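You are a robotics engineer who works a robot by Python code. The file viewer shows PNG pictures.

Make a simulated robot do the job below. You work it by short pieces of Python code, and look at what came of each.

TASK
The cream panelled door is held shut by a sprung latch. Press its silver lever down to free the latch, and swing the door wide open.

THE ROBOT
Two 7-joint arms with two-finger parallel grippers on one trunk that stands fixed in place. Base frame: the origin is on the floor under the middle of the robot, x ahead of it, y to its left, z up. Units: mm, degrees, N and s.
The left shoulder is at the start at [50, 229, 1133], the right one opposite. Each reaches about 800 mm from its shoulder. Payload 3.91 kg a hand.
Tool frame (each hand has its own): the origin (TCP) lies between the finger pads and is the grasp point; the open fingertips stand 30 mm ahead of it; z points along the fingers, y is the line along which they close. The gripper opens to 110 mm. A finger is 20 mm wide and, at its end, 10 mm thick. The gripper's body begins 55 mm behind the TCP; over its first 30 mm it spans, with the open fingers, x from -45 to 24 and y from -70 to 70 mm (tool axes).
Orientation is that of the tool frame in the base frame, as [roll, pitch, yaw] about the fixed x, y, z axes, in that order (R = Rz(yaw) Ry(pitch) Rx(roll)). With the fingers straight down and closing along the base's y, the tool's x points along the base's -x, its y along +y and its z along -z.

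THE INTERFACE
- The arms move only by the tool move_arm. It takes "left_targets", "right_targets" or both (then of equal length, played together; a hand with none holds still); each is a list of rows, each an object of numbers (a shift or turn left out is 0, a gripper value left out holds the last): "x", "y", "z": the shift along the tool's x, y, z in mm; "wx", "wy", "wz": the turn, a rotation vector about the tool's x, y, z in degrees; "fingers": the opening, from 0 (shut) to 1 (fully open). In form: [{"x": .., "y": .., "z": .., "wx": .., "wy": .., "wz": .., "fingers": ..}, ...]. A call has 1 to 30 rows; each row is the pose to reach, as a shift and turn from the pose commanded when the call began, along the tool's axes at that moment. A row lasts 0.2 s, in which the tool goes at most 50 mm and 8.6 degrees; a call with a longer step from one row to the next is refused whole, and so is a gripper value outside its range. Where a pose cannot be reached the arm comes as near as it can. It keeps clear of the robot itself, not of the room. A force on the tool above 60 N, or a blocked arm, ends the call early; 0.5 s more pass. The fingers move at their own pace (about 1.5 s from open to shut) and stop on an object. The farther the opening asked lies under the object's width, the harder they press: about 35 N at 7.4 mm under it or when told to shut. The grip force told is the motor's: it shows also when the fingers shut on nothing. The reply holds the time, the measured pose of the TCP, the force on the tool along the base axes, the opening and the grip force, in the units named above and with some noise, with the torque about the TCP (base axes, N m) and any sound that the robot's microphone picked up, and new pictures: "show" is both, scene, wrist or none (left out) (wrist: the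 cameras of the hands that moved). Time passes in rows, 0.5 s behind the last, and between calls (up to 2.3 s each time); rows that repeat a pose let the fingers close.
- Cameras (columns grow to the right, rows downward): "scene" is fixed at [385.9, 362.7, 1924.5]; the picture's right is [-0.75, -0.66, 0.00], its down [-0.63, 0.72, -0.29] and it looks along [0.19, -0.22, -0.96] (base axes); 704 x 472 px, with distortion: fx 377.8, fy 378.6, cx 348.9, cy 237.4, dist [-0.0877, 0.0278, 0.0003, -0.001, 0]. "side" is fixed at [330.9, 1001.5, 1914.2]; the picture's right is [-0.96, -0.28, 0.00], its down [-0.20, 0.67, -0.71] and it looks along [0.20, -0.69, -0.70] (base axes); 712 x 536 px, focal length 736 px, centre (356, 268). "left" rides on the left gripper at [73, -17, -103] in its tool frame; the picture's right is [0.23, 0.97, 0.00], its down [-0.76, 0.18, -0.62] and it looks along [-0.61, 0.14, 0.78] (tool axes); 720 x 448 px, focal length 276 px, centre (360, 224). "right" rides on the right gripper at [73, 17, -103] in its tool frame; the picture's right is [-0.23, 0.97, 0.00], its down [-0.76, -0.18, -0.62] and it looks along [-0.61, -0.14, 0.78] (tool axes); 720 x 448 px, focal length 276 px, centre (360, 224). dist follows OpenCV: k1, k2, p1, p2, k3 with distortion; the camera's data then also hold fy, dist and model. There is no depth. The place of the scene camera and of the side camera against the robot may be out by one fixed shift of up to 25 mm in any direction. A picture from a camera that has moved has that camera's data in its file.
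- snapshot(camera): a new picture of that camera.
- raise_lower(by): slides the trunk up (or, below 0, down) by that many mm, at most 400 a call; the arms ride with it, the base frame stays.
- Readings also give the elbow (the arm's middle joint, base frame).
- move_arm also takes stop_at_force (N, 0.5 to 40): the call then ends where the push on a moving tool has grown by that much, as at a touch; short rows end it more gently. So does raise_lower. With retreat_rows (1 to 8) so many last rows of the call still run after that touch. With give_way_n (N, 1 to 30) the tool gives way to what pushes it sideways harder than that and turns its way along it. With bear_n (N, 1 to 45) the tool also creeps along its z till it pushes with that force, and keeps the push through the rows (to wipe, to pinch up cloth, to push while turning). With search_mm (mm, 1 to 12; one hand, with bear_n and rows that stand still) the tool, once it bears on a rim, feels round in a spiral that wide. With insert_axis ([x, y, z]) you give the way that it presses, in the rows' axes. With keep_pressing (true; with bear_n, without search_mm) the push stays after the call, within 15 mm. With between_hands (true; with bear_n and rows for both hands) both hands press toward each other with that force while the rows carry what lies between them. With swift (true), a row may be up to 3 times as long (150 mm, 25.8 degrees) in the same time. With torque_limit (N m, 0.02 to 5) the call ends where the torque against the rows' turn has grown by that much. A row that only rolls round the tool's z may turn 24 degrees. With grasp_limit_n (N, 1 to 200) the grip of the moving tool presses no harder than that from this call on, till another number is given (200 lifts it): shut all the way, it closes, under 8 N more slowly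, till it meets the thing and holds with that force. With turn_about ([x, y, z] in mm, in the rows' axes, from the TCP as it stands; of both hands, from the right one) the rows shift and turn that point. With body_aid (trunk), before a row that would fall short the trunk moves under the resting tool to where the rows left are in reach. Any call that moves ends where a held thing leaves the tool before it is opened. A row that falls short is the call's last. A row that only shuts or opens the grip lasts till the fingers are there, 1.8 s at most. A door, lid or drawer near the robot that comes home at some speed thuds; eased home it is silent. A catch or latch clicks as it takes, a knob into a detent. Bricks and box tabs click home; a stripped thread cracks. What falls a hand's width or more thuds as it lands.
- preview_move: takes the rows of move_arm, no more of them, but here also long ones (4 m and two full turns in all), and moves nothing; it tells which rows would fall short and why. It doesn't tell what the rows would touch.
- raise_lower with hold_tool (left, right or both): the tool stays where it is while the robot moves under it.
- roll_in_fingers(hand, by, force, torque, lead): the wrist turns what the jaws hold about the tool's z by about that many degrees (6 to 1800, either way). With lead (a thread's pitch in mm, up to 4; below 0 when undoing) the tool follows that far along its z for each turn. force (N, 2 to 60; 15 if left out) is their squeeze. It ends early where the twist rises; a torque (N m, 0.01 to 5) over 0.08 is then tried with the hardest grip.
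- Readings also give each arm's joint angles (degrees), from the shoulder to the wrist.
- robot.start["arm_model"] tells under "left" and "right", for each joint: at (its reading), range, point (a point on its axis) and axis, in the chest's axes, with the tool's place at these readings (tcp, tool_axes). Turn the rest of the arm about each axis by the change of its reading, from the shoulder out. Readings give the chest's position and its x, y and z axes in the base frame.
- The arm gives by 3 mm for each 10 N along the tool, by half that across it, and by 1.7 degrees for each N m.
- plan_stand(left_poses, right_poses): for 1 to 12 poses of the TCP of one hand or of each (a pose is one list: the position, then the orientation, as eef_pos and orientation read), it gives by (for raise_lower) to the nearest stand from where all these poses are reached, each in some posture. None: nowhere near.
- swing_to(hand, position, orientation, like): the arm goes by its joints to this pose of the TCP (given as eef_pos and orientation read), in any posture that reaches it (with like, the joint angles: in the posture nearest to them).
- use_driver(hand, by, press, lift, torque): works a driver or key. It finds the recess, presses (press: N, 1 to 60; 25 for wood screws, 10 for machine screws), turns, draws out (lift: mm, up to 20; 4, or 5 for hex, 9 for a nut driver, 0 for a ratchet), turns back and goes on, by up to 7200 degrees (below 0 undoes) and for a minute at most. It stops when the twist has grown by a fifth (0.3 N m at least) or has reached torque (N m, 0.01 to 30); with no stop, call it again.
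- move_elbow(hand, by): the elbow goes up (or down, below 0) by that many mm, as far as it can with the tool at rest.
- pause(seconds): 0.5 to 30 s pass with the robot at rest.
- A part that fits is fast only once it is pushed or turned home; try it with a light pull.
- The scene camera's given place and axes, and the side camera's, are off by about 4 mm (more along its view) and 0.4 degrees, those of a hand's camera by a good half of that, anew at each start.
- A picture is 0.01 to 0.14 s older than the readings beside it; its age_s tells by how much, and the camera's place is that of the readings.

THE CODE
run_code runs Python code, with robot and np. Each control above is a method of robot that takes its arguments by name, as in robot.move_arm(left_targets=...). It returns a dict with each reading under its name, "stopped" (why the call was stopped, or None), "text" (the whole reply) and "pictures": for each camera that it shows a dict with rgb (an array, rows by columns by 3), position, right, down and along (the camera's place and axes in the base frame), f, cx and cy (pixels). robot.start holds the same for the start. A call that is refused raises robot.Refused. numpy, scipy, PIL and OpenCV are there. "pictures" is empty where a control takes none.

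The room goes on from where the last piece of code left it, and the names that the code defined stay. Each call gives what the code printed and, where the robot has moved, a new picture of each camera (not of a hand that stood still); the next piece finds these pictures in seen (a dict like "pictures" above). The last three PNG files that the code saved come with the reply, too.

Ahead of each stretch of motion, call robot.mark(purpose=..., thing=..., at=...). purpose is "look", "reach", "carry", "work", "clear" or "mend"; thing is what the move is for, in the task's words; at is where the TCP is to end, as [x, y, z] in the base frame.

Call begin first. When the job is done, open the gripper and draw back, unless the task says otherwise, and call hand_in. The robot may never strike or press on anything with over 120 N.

Request:
begin()

```text
The code runs in /workdir/runs/start0.
time: 0.0
left_eef_pos: [291.5, 199.3, 1143.8]
left_orientation: [179.9, 0.0, -179.9]
left_force: [0.2, -0.3, -0.5]
left_ft_torque: [-0.01, 0.01, -0.03]
left_width: 109.9
left_grip_force: 0.0
left_joint angles: [-16.4, 132.0, 50.9, 125.4, -42.2, 86.2, -121.1]
left_elbow: [125.3, 446.0, 1336.9]
right_eef_pos: [349.7, -43.9, 1168.1]
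right_orientation: [180.0, 0.0, 179.9]
right_force: [-0.6, -0.5, 0.7]
right_ft_torque: [0.01, 0.0, -0.03]
right_width: 110.0
right_grip_force: 0.1
right_joint angles: [121.8, 23.1, -83.9, 101.3, -57.1, 101.2, -96.9]
right_elbow: [298.4, -337.0, 1288.8]
trunk travel left (down, up): [-353.0, 150.0]
chest position: [-0.3, -0.9, 1132.9]
chest axes: [[1.0, -0.0002, 0.0], [0.0002, 1.0, 0.0], [0.0, 0.0, 1.0]]
at 0 s; pictures: scene, right, left, side
```

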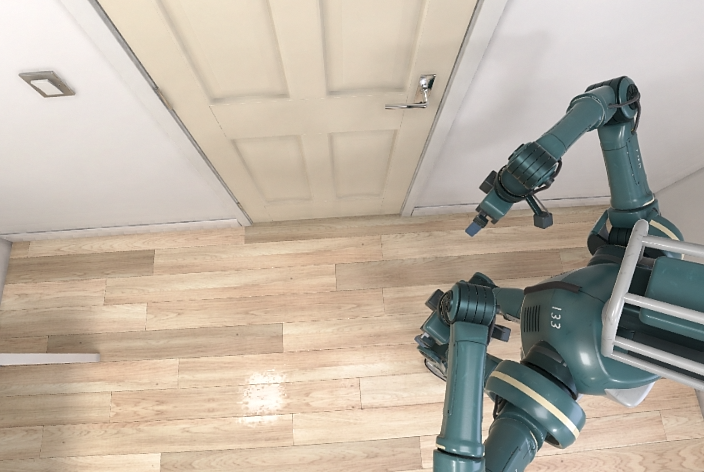

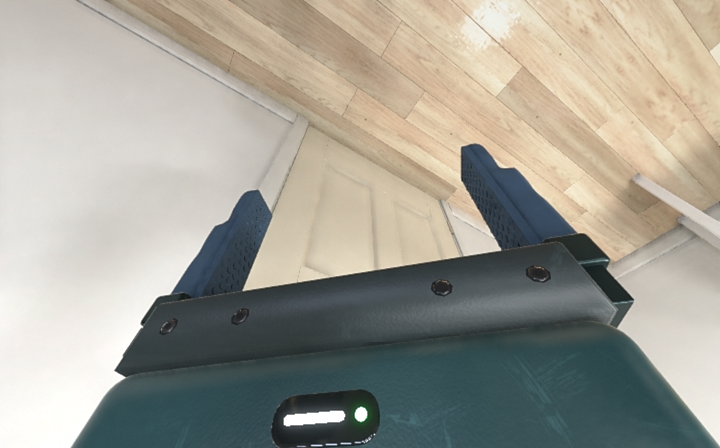

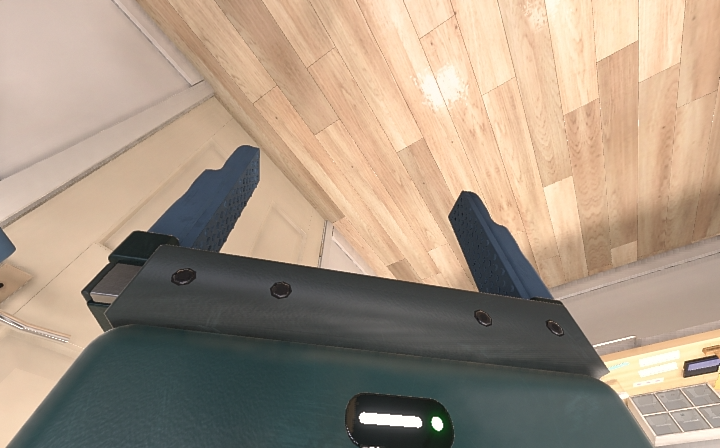

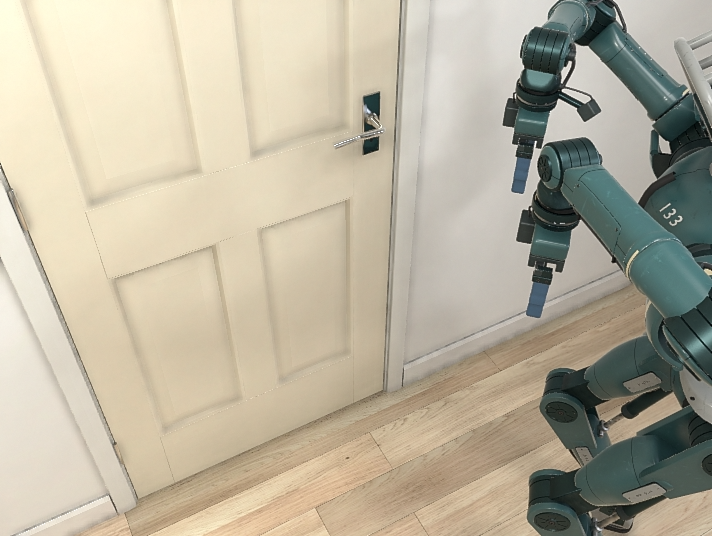

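```python
from PIL import Image
S=robot.start
print(S.keys())
for k,p in S['pictures'].items():
    print(k,{a:b for a,b in p.items() if a!='rgb'})
print(S['arm_model'])
def crop(p,box,sc,name):
    im=Image.fromarray(p['rgb']).crop(box); im=im.resize((im.width*sc,im.height*sc),Image.BICUBIC); im.save(name)
P=S['pictures']
crop(P['scene'],(370,55,470,135),10,'a.png')
crop(P['side'],(320,80,420,170),10,'b.png')
crop(P['side'],(0,0,712,536),2,'c.png')
```

```text
dict_keys(['stopped', 'text', 'time', 'left_eef_pos', 'left_orientation', 'left_force', 'left_ft_torque', 'left_width', 'left_grip_force', 'left_joint angles', 'left_elbow', 'right_eef_pos', 'right_orientation', 'right_force', 'right_ft_torque', 'right_width', 'right_grip_force', 'right_joint angles', 'right_elbow', 'trunk travel left (down, up)', 'chest position', 'chest axes', 'pictures', 'arm_model'])
scene {'position': array([ 385.9,  362.7, 1924.5]), 'right': array([-0.75  , -0.6614,  0.    ]), 'down': array([-0.6331,  0.718 , -0.2893]), 'along': array([ 0.1913, -0.2169, -0.9573]), 'f': 377.8, 'cx': 348.9, 'cy': 237.4, 'fy': 378.6, 'dist': array([-0.0877,  0.0278,  0.0003, -0.001 ,  0.    ]), 'model': 'radial', 'age_s': 0.039}
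right {'position': array([ 277.3,  -28.1, 1269.9]), 'right': array([2.294e-01, 9.733e-01, 5.000e-04]), 'down': array([ 0.7614, -0.1799,  0.623 ]), 'along': array([ 0.6064, -0.1425, -0.7823]), 'f': 275.6, 'cx': 360.0, 'cy': 224.0, 'age_s': 0.037}
left {'position': array([ 218.9,  180.9, 1244.9]), 'right': array([-0.227 ,  0.9739, -0.0013]), 'down': array([0.761 , 0.1782, 0.6238]), 'along': array([ 0.6077,  0.1406, -0.7816]), 'f': 275.6, 'cx': 360.0, 'cy': 224.0, 'age_s': 0.027}
side {'position': array([ 330.9, 1001.5, 1914.2]), 'right': array([-0.9591, -0.2832,  0.    ]), 'down': array([-0.198 ,  0.6705, -0.715 ]), 'along': array([ 0.2025, -0.6858, -0.6991]), 'f': 736.3, 'cx': 356.0, 'cy': 268.0, 'age_s': 0.04}
{'left': {'at': [-16.45, 132.0, 50.88, 125.39, -42.16, 86.15, -121.12], 'range': [[-66.0, 170.0], [-23.0, 147.0], [-147.0, 147.0], [2.0, 144.0], [-164.0, 164.0], [-115.0, 115.0], [-172.0, 172.0]], 'point': [[50.0, 164.6, 0.0], [50.0, 229.0, 0.0], [67.6, 298.1, 59.7], [124.1, 449.0, 206.4], [185.7, 373.2, 214.8], [291.1, 199.0, 201.3], [291.1, 199.0, 146.3]], 'axis': [[0.0, -1.0, 0.0], [0.9591, 0.0, -0.2831], [-0.1894, -0.7432, -0.6417], [0.6113, 0.4221, -0.6694], [-0.5167, 0.8536, 0.0664], [0.8555, 0.5178, 0.0004], [-0.0007, 0.0004, 1.0]], 'slides': [False, False, False, False, False, False, False], 'tcp': [291.2, 199.0, 11.3], 'tool_axes': [[-1.0, -0.0012, -0.0007], [-0.0012, 1.0, -0.0004], [0.0007, -0.0004, -1.0]]}, 'right': {'at': [121.77, 23.14, -83.93, 101.28, -57.11, 101.23, -96.87], 'range': [[-66.0, 170.0], [-23.0, 147.0], [-147.0, 147.0], [2.0, 144.0], [-164.0, 164.0], [-115.0, 115.0], [-172.0, 172.0]], 'point': [[50.0, -164.6, 0.0], [50.0, -229.0, 0.0], [122.7, -265.5, 45.0], [297.9, -332.5, 156.0], [325.7, -243.2, 185.4], [349.8, -44.6, 225.2], [349.8, -44.6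, 170.2]], 'axis': [[0.0, -1.0, 0.0], [0.5265, 0.0, -0.8502], [0.7818, -0.393, 0.4841], [-0.5589, -0.0973, 0.8235], [0.1182, 0.9736, 0.1953], [-0.9927, 0.1206, 0.0], [0.0001, 0.0005, -1.0]], 'slides': [False, False, False, False, False, False, False], 'tcp': [349.8, -44.5, 35.2], 'tool_axes': [[-1.0, 0.001, -0.0001], [0.001, 1.0, 0.0005], [0.0001, 0.0005, -1.0]]}}
at 0 s; pictures: a.png, b.png, c.png
```

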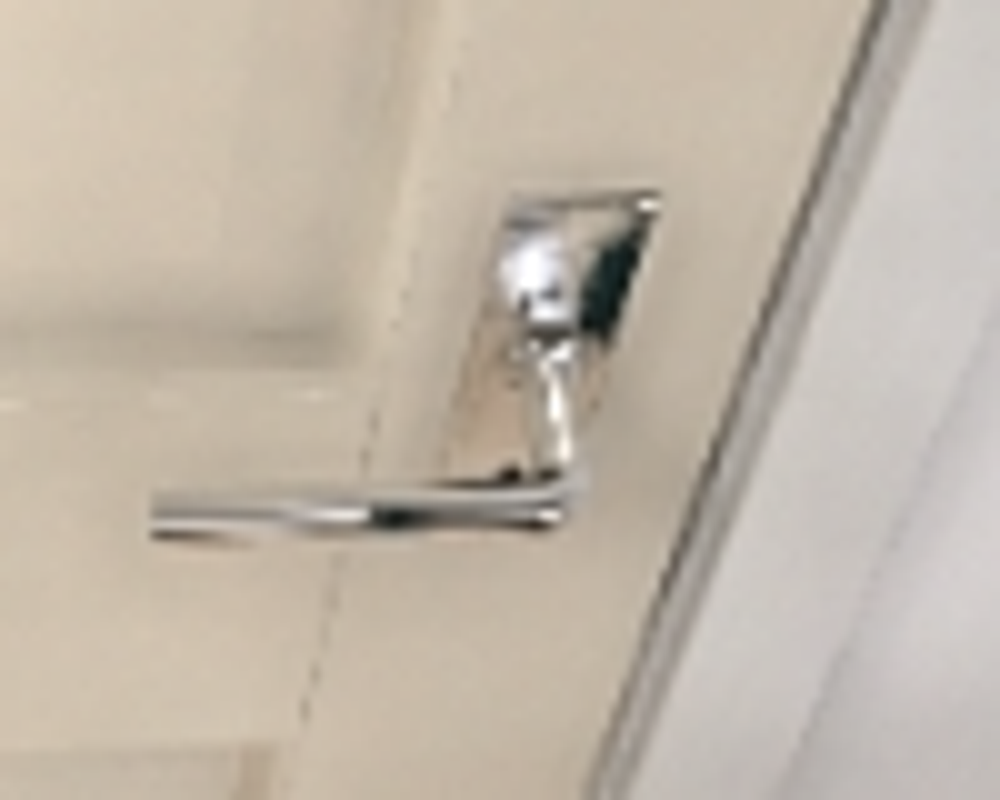

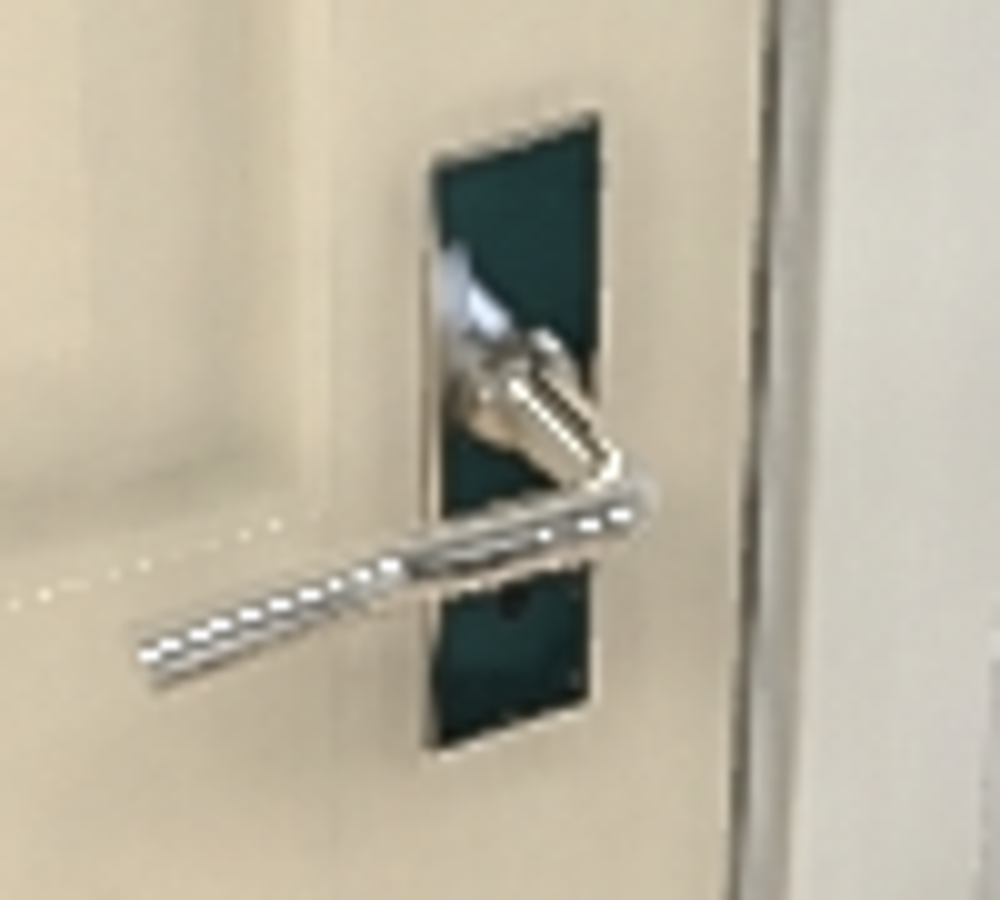

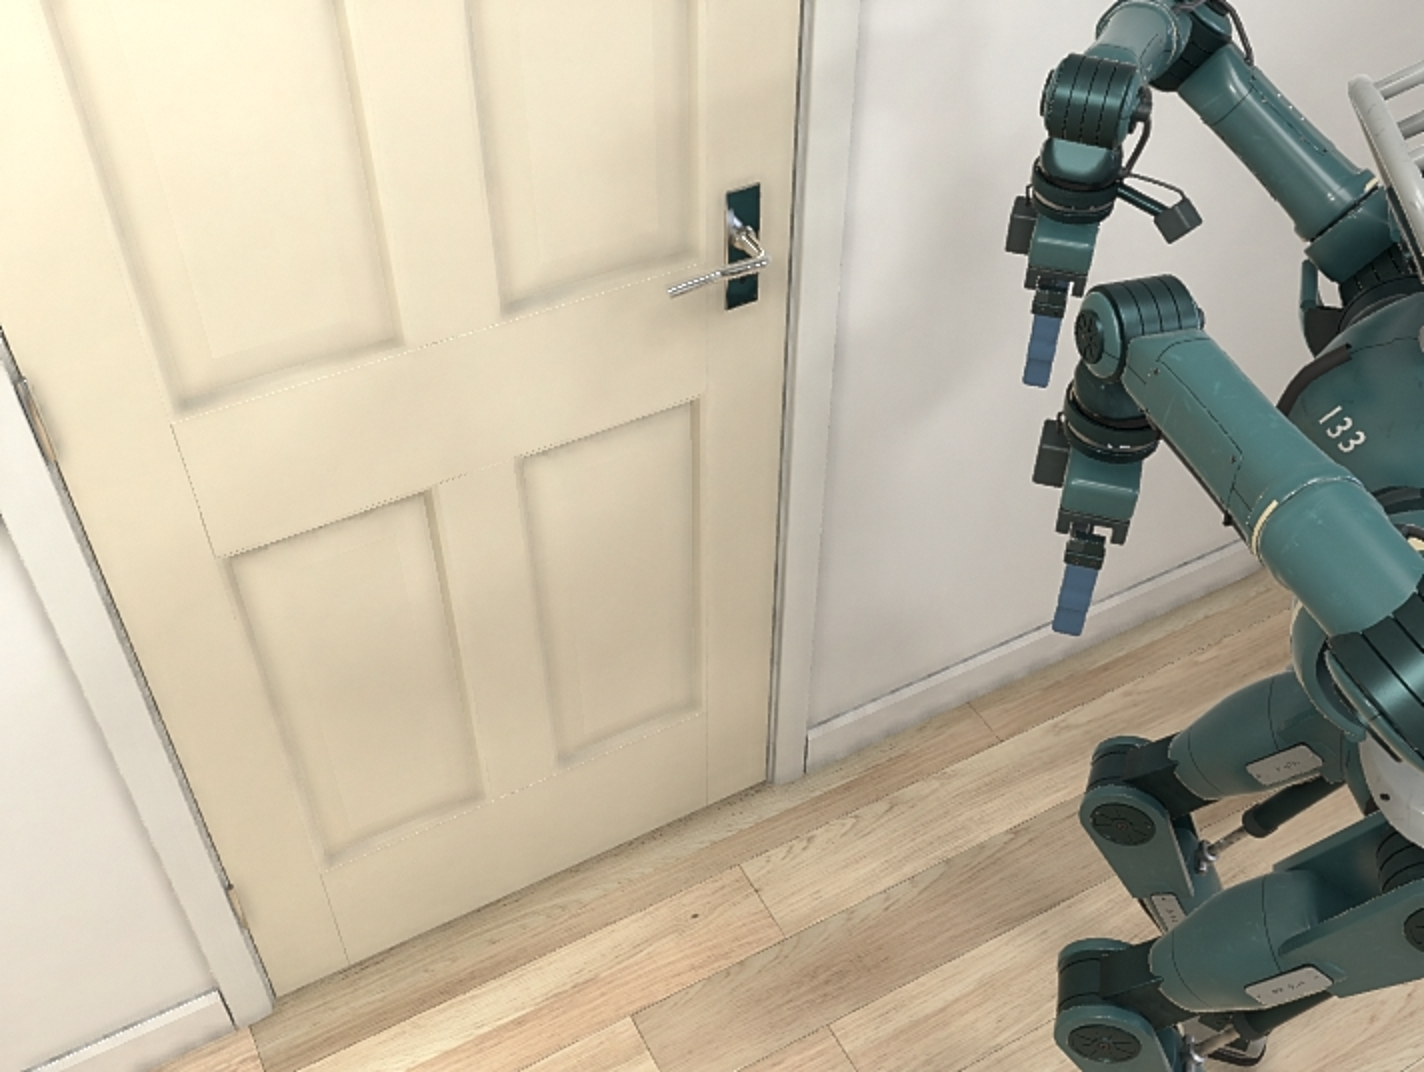

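```python
import cv2
def ray(p,u,v):
    if 'dist' in p:
        K=np.array([[p['f'],0,p['cx']],[0,p['fy'],p['cy']],[0,0,1]])
        x,y=cv2.undistortPoints(np.array([[[u,v]]],float),K,p['dist'])[0,0]
    else: x=(u-p['cx'])/p['f']; y=(v-p['cy'])/p['f']
    d=p['right']*x+p['down']*y+p['along']; return np.array(p['position']),d/np.linalg.norm(d)
def proj(p,X):
    d=np.array(X,float)-p['position']; z=d@p['along']; x=d@p['right']/z; y=d@p['down']/z
    if 'dist' in p:
        k1,k2,p1,p2,k3=p['dist']; r=x*x+y*y; s=1+k1*r+k2*r*r
        x,y=x*s+2*p1*x*y+p2*(r+2*x*x),y*s+p1*(r+2*y*y)+2*p2*x*y
    return np.array([p['cx']+p['f']*x,p['cy']+p.get('fy',p['f'])*y])
def tri(*rs):
    A=np.zeros((3,3));b=np.zeros(3)
    for o,d in rs:
        M=np.eye(3)-np.outer(d,d);A+=M;b+=M@o
    X=np.linalg.solve(A,b)
    return X,[round(np.linalg.norm(np.cross(X-o,d)),1) for o,d in rs]
def onz(p,u,v,z=0):
    o,d=ray(p,u,v); return o+d*(z-o[2])/d[2]
np.set_printoptions(precision=1,suppress=True)
sc,sd=P['scene'],P['side']
def c1(x,y): return ray(sc,370+x/10-.5,55+y/10-.5)
def c2(x,y): return ray(sd,320+x/10-.5,80+y/10-.5)
for n,a,b in [('tip',(152,517),(145,665)),('elbow',(560,497),(625,500)),('plate TL',(508,205),(432,160)),('plate TR',(660,195),(600,113)),('neck base',(545,345),(510,385))]:
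    print(n,*tri(c1(*a),c2(*b)))
print('floor side',onz(sd,138,498),onz(sd,383,391),onz(sd,403,387),onz(sd,117,514))
print('floor scene',onz(sc,252,223),onz(sc,402,214),onz(sc,412,216),onz(sc,240,227),onz(sc,10,241),onz(sc,600,205))
crop(sc,(130,60,290,240),6,'a.png')
crop(sd,(0,160,160,536),3,'b.png')
crop(sc,(0,0,704,472),2,'c.png')
```

```text
tip [ 733.1 -185.9 1041.1] [np.float64(4.8), np.float64(4.8)]
elbow [ 652.1 -264.2 1045.5] [np.float64(4.2), np.float64(4.2)]
plate TL [ 700.3 -285.4 1106.1] [np.float64(4.0), np.float64(4.0)]
plate TR [ 673.4 -318.6 1102.6] [np.float64(4.1), np.float64(4.1)]
neck base [ 687.9 -304.7 1042. ] [np.float64(3.8), np.float64(3.8)]
floor side [1212.  187.    0.] [ 644.9 -364.6    0. ] [ 587.7 -397.8    0. ] [1244.5  246.7   -0. ]
floor scene [1217.5  212.5    0. ] [ 641.7 -363.7    0. ] [ 593.6 -390.9    0. ] [1250.3  271.7    0. ] [2181.7 1198.4    0. ] [ -173.1 -1161.7    -0. ]
at 0 s; pictures: a.png, b.png, c.png
```

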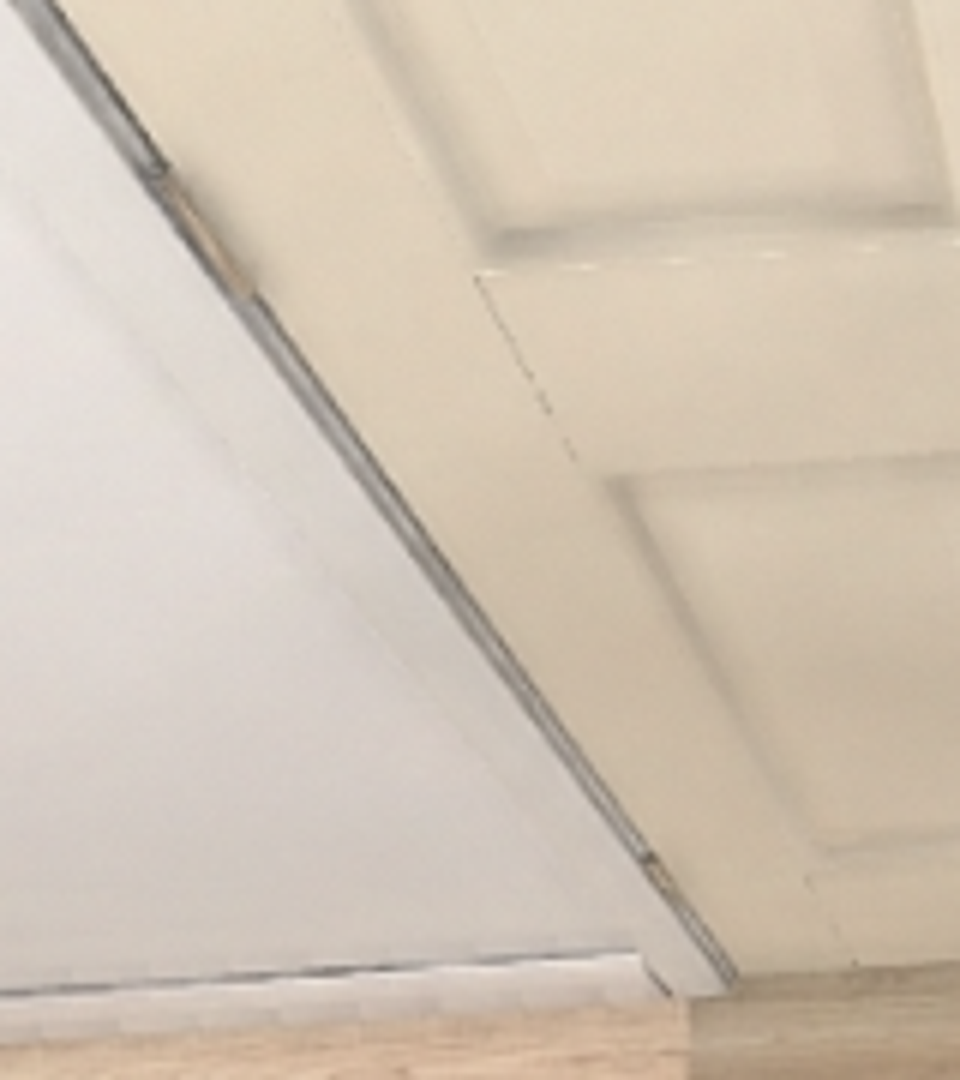

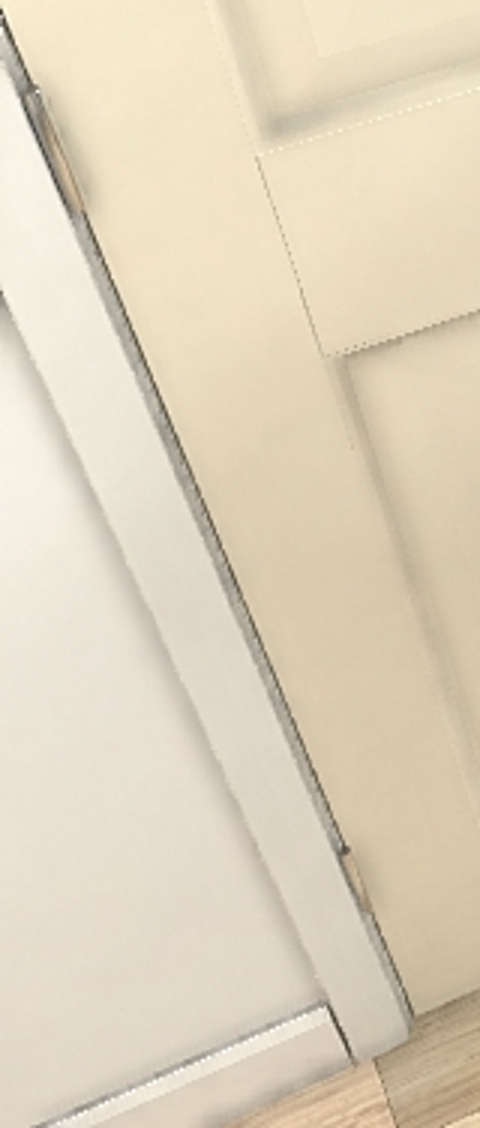

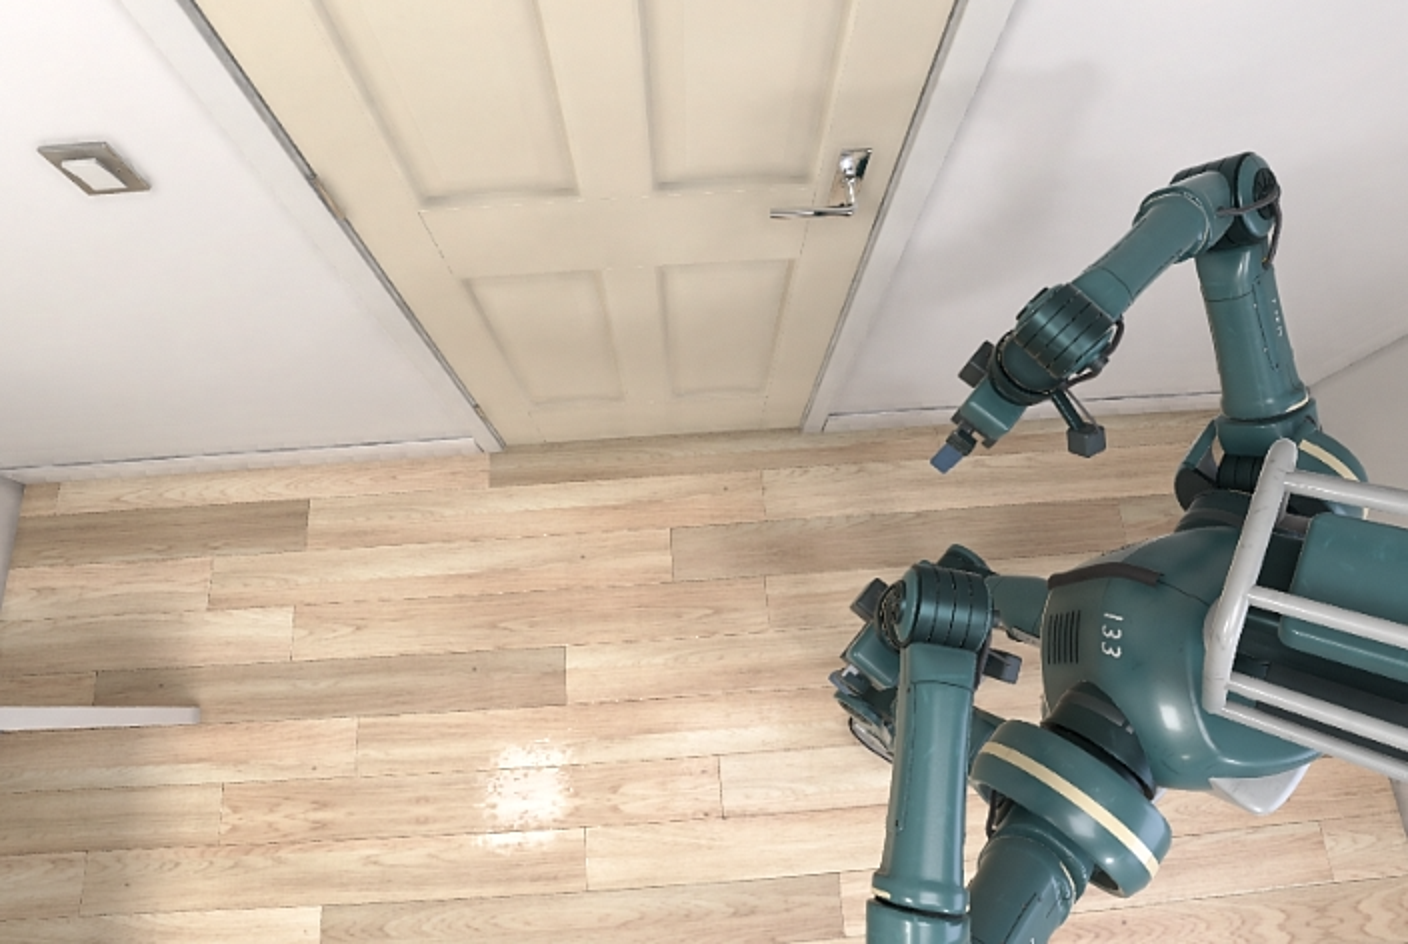

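```python
from PIL import ImageDraw
from scipy.spatial.transform import Rotation as Rot
def RM(o): return Rot.from_euler('xyz',o,degrees=True).as_matrix()
def over(p,box,s,name,pts):
    im=Image.fromarray(p['rgb']).crop(box); im=im.resize((im.width*s,im.height*s),Image.BICUBIC); d=ImageDraw.Draw(im)
    for X in pts:
        u,v=proj(p,X); x=(u+.5-box[0])*s; y=(v+.5-box[1])*s; d.ellipse([x-3,y-3,x+3,y+3],fill='red')
    if name: im.save(name)
    return im
pts=[]
for h in ['left','right']:
    R=RM(S[h+'_orientation']);t=np.array(S[h+'_eef_pos'])
    for sy in(-1,1):
        for y in(55,65):
            for x in(-10,10): pts.append(t+R@[x,sy*y,30])
over(sd,(480,130,590,330),6,'a.png',pts)
over(sc,(440,180,540,260),10,'b.png',pts)
over(P['left'],(0,240,120,370),8,'c.png',[[733.1,-185.9,1041.1],[652.1,-264.2,1045.5],[692,-225,1043]])
print('hinge',tri(ray(sc,130+160/6-.5,60+172/6-.5),ray(sd,33/3-.5,160+90/3-.5)),tri(ray(sc,130+248/6-.5,60+297/6-.5),ray(sd,80/3-.5,160+215/3-.5)),tri(ray(sc,130+648/6-.5,60+858/6-.5),ray(sd,345/3-.5,160+850/3-.5)))
print('table leg',onz(sc,100,357),onz(P['right'],636,178))
print('door bottom by hand cams',onz(P['right'],309,124),onz(P['right'],441,201),onz(P['left'],215,95),onz(P['left'],327,221))
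print(tri(c1(152,517),c2(145,665),ray(P['left'],68,339)))
```

```text
hinge (array([1187. ,  209.5, 1125.4]), [np.float64(2.0), np.float64(2.0)]) (array([1192.3,  209. , 1028.8]), [np.float64(3.1), np.float64(3.1)]) (array([1188.2,  213.9,  337.6]), [np.float64(3.8), np.float64(3.8)])
table leg [1295.2 1226.9    0. ] [1293.8 1208.     0. ]
door bottom by hand cams [ 639.6 -352.2   -0. ] [1206.4  213.3    0. ] [ 649.3 -347.3    0. ] [1208.5  215.7    0. ]
(array([ 740.4, -195.1, 1021.1]), [np.float64(5.8), np.float64(11.7), np.float64(13.5)])
at 0 s; pictures: a.png, b.png, c.png
```

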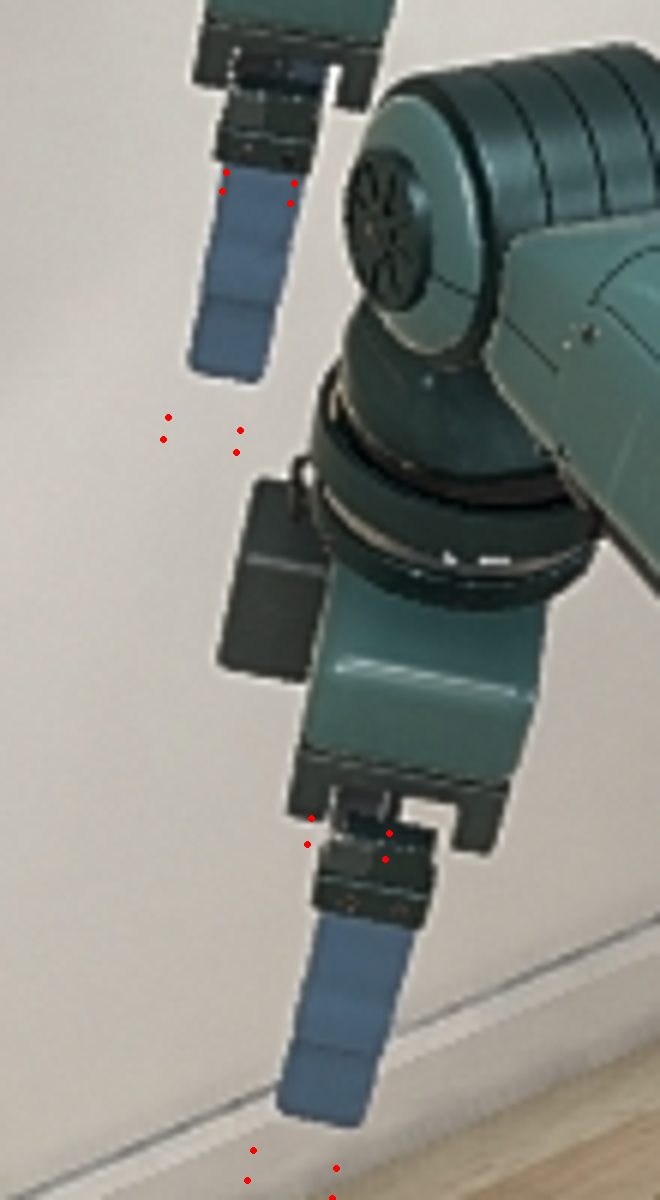

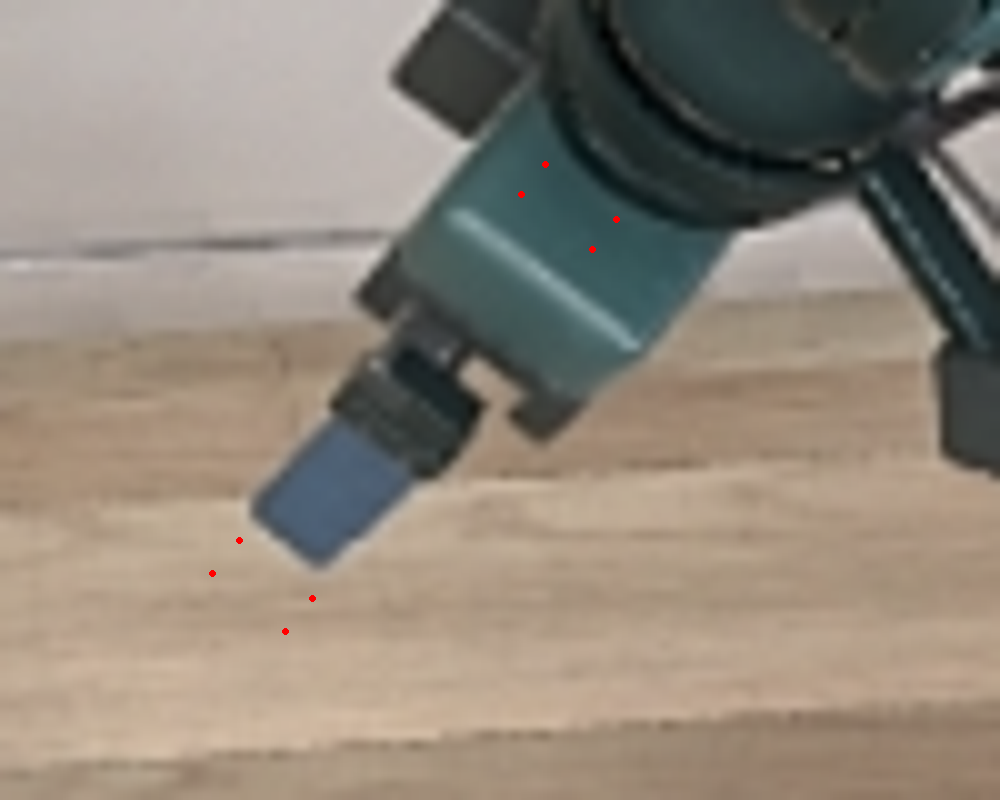

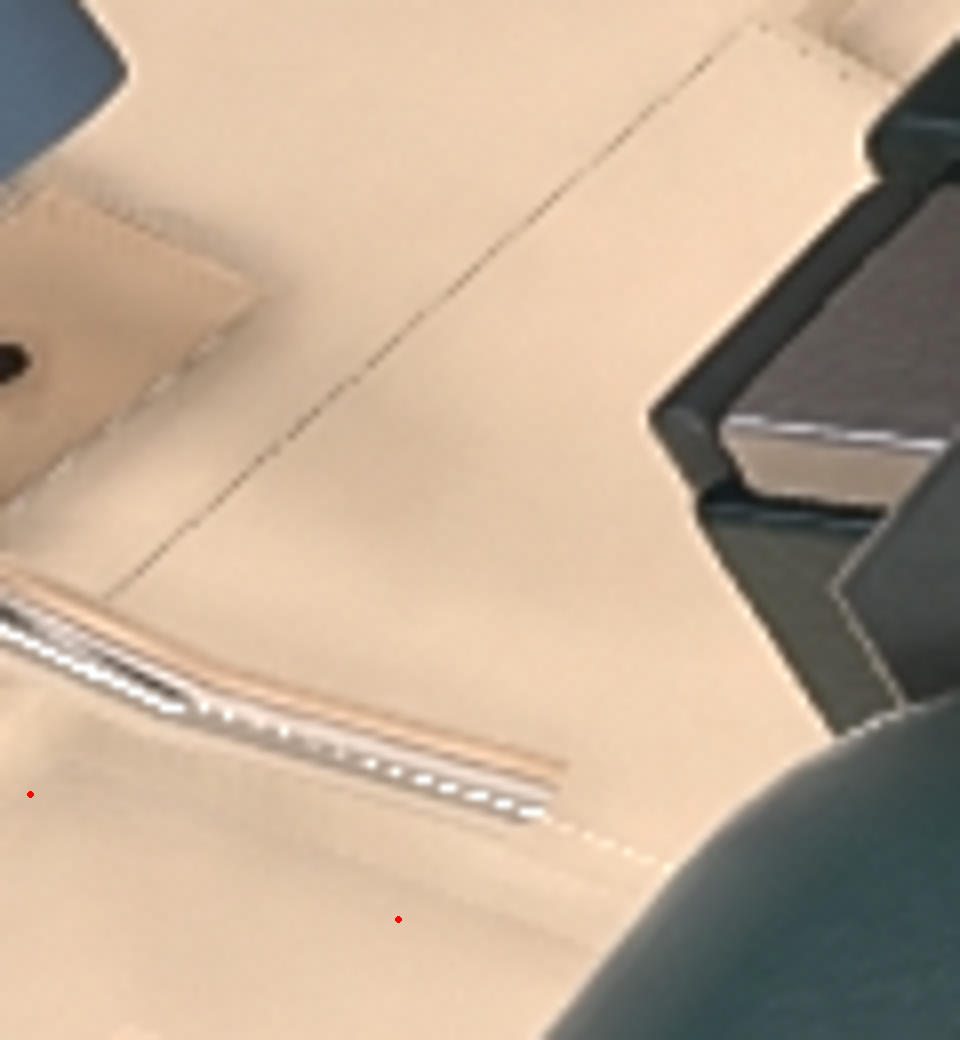

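```python
from scipy.optimize import least_squares
def px(box,s,x,y): return (box[0]+x/s-.5,box[1]+y/s-.5)
def tp(h,v): return np.array(S[h+'_eef_pos'])+RM(S[h+'_orientation'])@np.array(v,float)
known=[('side',tp('right',[-10,65,30]),px((480,130),6,186,374)),('side',tp('right',[10,65,30]),px((480,130),6,260,385)),
('side',tp('left',[-10,65,30]),px((480,130),6,275,1112)),('side',tp('left',[10,65,30]),px((480,130),6,363,1130)),
('scene',tp('right',[-10,65,30]),px((440,180),10,247,513)),('scene',tp('right',[10,65,30]),px((440,180),10,320,572))]
A=lambda x,y:('scene',px((370,55),10,x,y)); B=lambda x,y:('side',px((320,80),10,x,y)); C=lambda x,y:('left',px((0,240),8,x,y))
obs={'tip':[A(152,517),B(145,665),C(550,795)],'elbow':[A(560,497),B(625,500)],'TL':[A(508,205),B(432,160)],'TR':[A(660,195),B(600,113)],
'BL':[B(432,752),C(258,293)],'BR':[B(592,700),C(55,188)],'neck':[A(545,345),B(510,385)],'key':[B(513,603),C(5,362)],
'h1':[('scene',px((130,60),6,160,172)),('side',px((0,160),3,33,90))],'h2':[('scene',px((130,60),6,248,297)),('side',px((0,160),3,80,215))],'h3':[('scene',px((130,60),6,648,858)),('side',px((0,160),3,345,850))],
'railL':[('scene',px((130,60),6,476,275)),('side',px((0,160),3,257,155))],
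'dR':[('scene',(401.5,214)),('side',(383,391)),('right',(309,124)),('left',(215,95))],
'dL':[('scene',px((130,60),6,738,978)),('side',px((0,160),3,413,1016)),('right',(441,201)),('left',(327,221))]}
names=list(obs); cams=['scene','side','left','right']
def adj(x):
    out={}
    for i,c in enumerate(cams):
        p=dict(P[c]); v=x[3+6*i:9+6*i]; R=Rot.from_rotvec(v[3:],degrees=True).as_matrix()
        p['position']=p['position']+v[:3]+(x[:3] if i<2 else 0)
        for k in('right','down','along'):p[k]=R@p[k]
        out[c]=p
    return out
def res(x):
    Q=adj(x); r=list(x[:3]/15)
    for i in range(4):
        k=1 if i<2 else .55
        r+=list(x[3+6*i:6+6*i]/(3*k))+list(x[6+6*i:9+6*i]/(.3*k))
    for c,X,uv in known:r+=list((proj(Q[c],X)-uv)/.7)
    for j,n in enumerate(names):
        X=x[27+3*j:30+3*j]
        for c,uv in obs[n]: r+=list((proj(Q[c],X)-uv)/(1.5 if n[0]=='d' else .7))
        if n[0]=='d': r.append((X[2]-8)/6)
    return np.array(r)
x0=np.concatenate([np.zeros(27)]+[tri(*[ray(P[c],*uv) for c,uv in obs[n]])[0] for n in names])
s=least_squares(res,x0); print(s.cost,s.x[:27]); Q=adj(s.x); XC=s.x
W={n:s.x[27+3*j:30+3*j] for j,n in enumerate(names)}
for n in W: print(n,W[n])
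print('knee',tri(ray(Q['side'],530,490),ray(Q['scene'],417,340)))
crop(P['left'],(540,260,720,448),5,'a.png')
crop(P['right'],(560,120,720,320),5,'b.png')
```

```text
7.098841419031797 [ -0.1   5.7 -20.3  -1.2   0.5  -0.6   0.    0.1  -0.1   1.1  -0.3  -0.3
  -0.    0.    0.2  -0.5  -0.7   0.7  -0.   -0.   -0.1   0.2   0.2  -0.
   0.   -0.    0. ]
tip [ 734.4 -183.1 1015.5]
elbow [ 652.2 -259.  1023.9]
TL [ 701.1 -281.4 1083.4]
TR [ 673.9 -314.2 1080.3]
BL [ 701.3 -287.3  932.2]
BR [ 671.2 -309.4  934.5]
neck [ 688.4 -300.1 1019.8]
key [ 686.9 -299.   964.8]
h1 [1192.4  212.9 1098.9]
h2 [1197.   212.5 1001.8]
h3 [1190.3  218.1  309.4]
railL [1122.5  132.8 1002.5]
dR [ 642.  -344.9    6.1]
dL [1200.8  210.8   10. ]
knee (array([215.9, 181.4, 522.3]), [np.float64(8.4), np.float64(8.4)])
at 0 s; pictures: a.png, b.png
```

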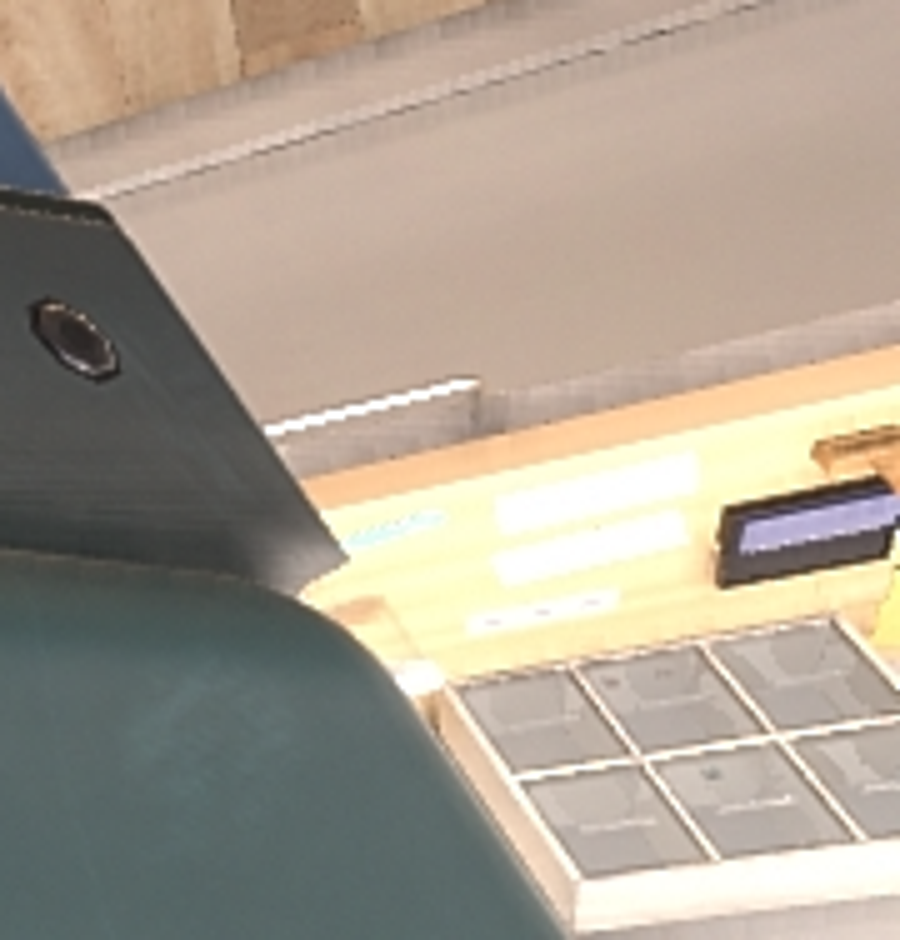

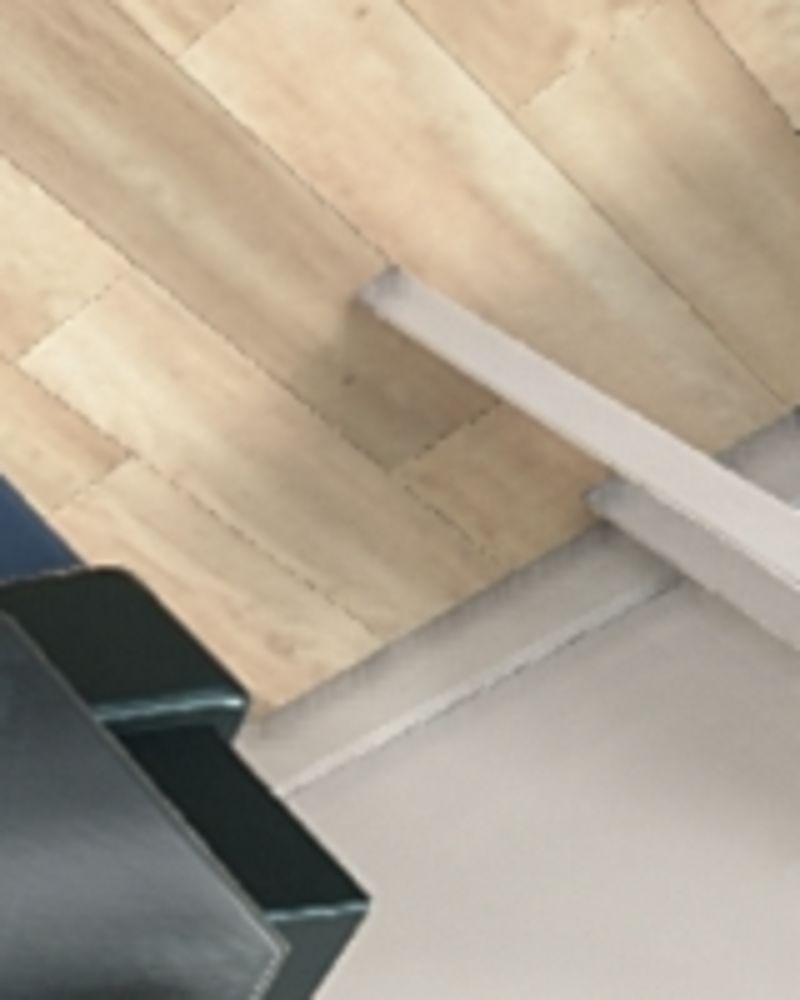

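```python
H=np.array([1194.,214,0]); a0=np.radians(44.8)
U=np.array([np.cos(a0),np.sin(a0),0]); N=np.array([-U[1],U[0],0]); Z=np.array([0,0,1.])
PIV=np.array([651.,-260,1021])
def rv(ax,deg): return Rot.from_rotvec(np.array(ax,float)*deg,degrees=True).as_matrix()
def eul(R): return Rot.from_matrix(R).as_euler('xyz',degrees=True)
R0=np.column_stack([-U,-Z,-N]); print(np.linalg.det(R0))
def gp(G,RG,lev,th):
    Rl=rv(N,lev); p=PIV+Rl@(G-PIV); R=Rl@RG
    Rd=rv(Z,-th); return H+Rd@(p-H),Rd@R
def L(p,R): return [float(v) for v in list(p)+list(eul(R))]
for s_ in (60,80):
  for yaw in (0,7):
    G=PIV+U*s_-Z*2; RG=rv(Z,yaw)@R0
    ps=[gp(G,RG,*a) for a in [(0,0),(20,0),(45,0),(45,5),(0,10),(0,30),(0,47)]]
    print(s_,yaw,G,ps[2][0],robot.plan_stand(left_poses=[L(*p) for p in ps]))
AM=S['arm_model']
def fk(h,q,cz=1132.9):
    m=AM[h]; R=np.eye(3);t=np.array([-.3,-.9,cz]); pts=[]
    for i in range(7):
        p=np.array(m['point'][i]); pts.append(R@p+t); ax=np.array(m['axis'][i]); Ri=rv(ax/np.linalg.norm(ax),q[i]-m['at'][i])
        t=t+R@(p-Ri@p); R=R@Ri
    return R@np.array(m['tcp'])+t,R@np.array(m['tool_axes']).T,pts
def ik(h,p,R,q0,cz):
    lo,hi=np.array(AM[h]['range']).T
    def f(q):
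        a,b,_=fk(h,q,cz); return np.r_[a-p,Rot.from_matrix(b@R.T).as_rotvec(degrees=True)*4,(q-q0)*.05]
    s=least_squares(f,np.clip(q0,lo+.1,hi-.1),bounds=(lo,hi)); return s.x,np.linalg.norm(s.fun[:6])
for e in(2,10,20,30,40):
    q=np.array(AM['left']['at']);q[3]=e; pts=fk('left',q)[2]; print(e,np.linalg.norm(pts[5]-pts[1]))
```

```text
0.9999999999999998
60 0 [ 693.6 -217.7 1019. ] [ 680.1 -231.1  977.2] {'stopped': None, 'text': 'by: None', 'by': None, 'pictures': {}}
60 7 [ 693.6 -217.7 1019. ] [ 680.1 -231.1  977.2] {'stopped': None, 'text': 'by: None', 'by': None, 'pictures': {}}
80 0 [ 707.8 -203.6 1019. ] [ 690.1 -221.1  963. ] {'stopped': None, 'text': 'by: None', 'by': None, 'pictures': {}}
80 7 [ 707.8 -203.6 1019. ] [ 690.1 -221.1  963. ] {'stopped': None, 'text': 'by: None', 'by': None, 'pictures': {}}
2 610.6157942648576
10 611.1778334244093
20 607.6953075236596
30 599.5891082051147
40 586.920980400348
at 0 s; pictures: scene, side
```

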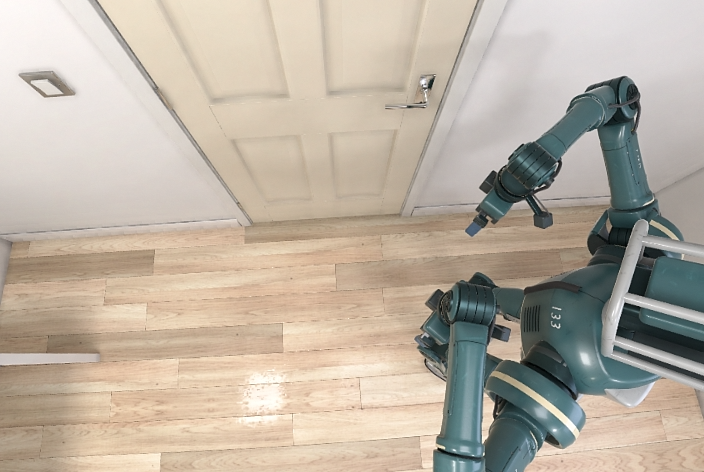

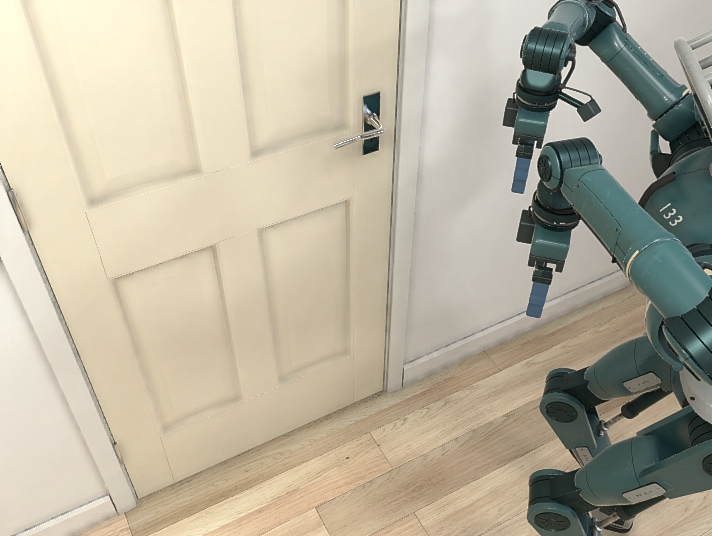

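```python
G=PIV+U*70-Z*2
for a in [(0,0),(45,0),(45,2),(45,5),(0,10),(0,20),(0,30),(0,40),(0,47)]:
    p=gp(G,R0,*a); p2=gp(G,R0@rv(Z,180),*a)
    print(a,p[0],robot.plan_stand(left_poses=[L(*p)])['by'],robot.plan_stand(right_poses=[L(*p)])['by'],robot.plan_stand(right_poses=[L(*p2)])['by'])
cmd={h:(np.array(S[h+'_eef_pos']),RM(S[h+'_orientation'])) for h in('left','right')}
def rows(h,poses,f=None):
    p0,Rc=cmd[h]; out=[]
    for i,(p,R) in enumerate(poses):
        d=Rc.T@(p-p0); w=Rot.from_matrix(Rc.T@R).as_rotvec(degrees=True)
        r=dict(zip(['x','y','z','wx','wy','wz'],map(float,np.r_[d,w])))
        if f is not None: r['fingers']=float(f if np.isscalar(f) else f[i])
        out.append(r)
    return out
print(robot.preview_move(left_targets=rows('left',[(G+N*80+Z*110,R0),(G+Z*110,R0)]))['text'])
rp=(np.array([270,-200,1168.]),cmd['right'][1])
print(robot.preview_move(left_targets=rows('left',[(G+N*80+Z*110,R0),(G+Z*110,R0),(G+Z*110-N*8,R0),(G+Z*110-N*16,R0)]),right_targets=rows('right',[rp]*4))['text'])
print(robot.preview_move(right_targets=rows('right',[(G+N*80,R0),(G,R0)]))['text'])
```

```text
(0, 0) [ 700.7 -210.7 1019. ] None -100.0 -100.0
(45, 0) [ 685.1 -226.1  970.1] None -100.0 -100.0
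(45, 2) [ 670.1 -208.1  970.1] -100.0 -100.0 -100.0
(45, 5) [ 648.7 -180.1  970.1] -100.0 -100.0 -100.0
(0, 10) [ 634.4 -118.6 1019. ] -100.0 -100.0 -100.0
(0, 20) [ 585.2  -16.3 1019. ] 0.0 None None
(0, 30) [ 554.4   92.9 1019. ] 0.0 None None
(0, 40) [ 543.1  205.8 1019. ] -100.0 None None
(0, 47) [ 547.   285.2 1019. ] -100.0 None None
left hand would fall short: row 1, 2 (row 1: joint 1, 2 at its end (1 is at the shoulder); short by 185.0 mm and 36.0 degrees; another posture of the arm reaches the last pose; with body_aid the robot looks for a place from which the rows are in reach)
left hand would fall short: row 1, 2, 3, 4 (row 1: joint 1, 2 at its end (1 is at the shoulder); short by 185.0 mm and 36.0 degrees; no clear posture reaches the last pose from here; with body_aid the robot looks for a place from which the rows are in reach)
every row is in reach
at 0 s; pictures: scene, side
```

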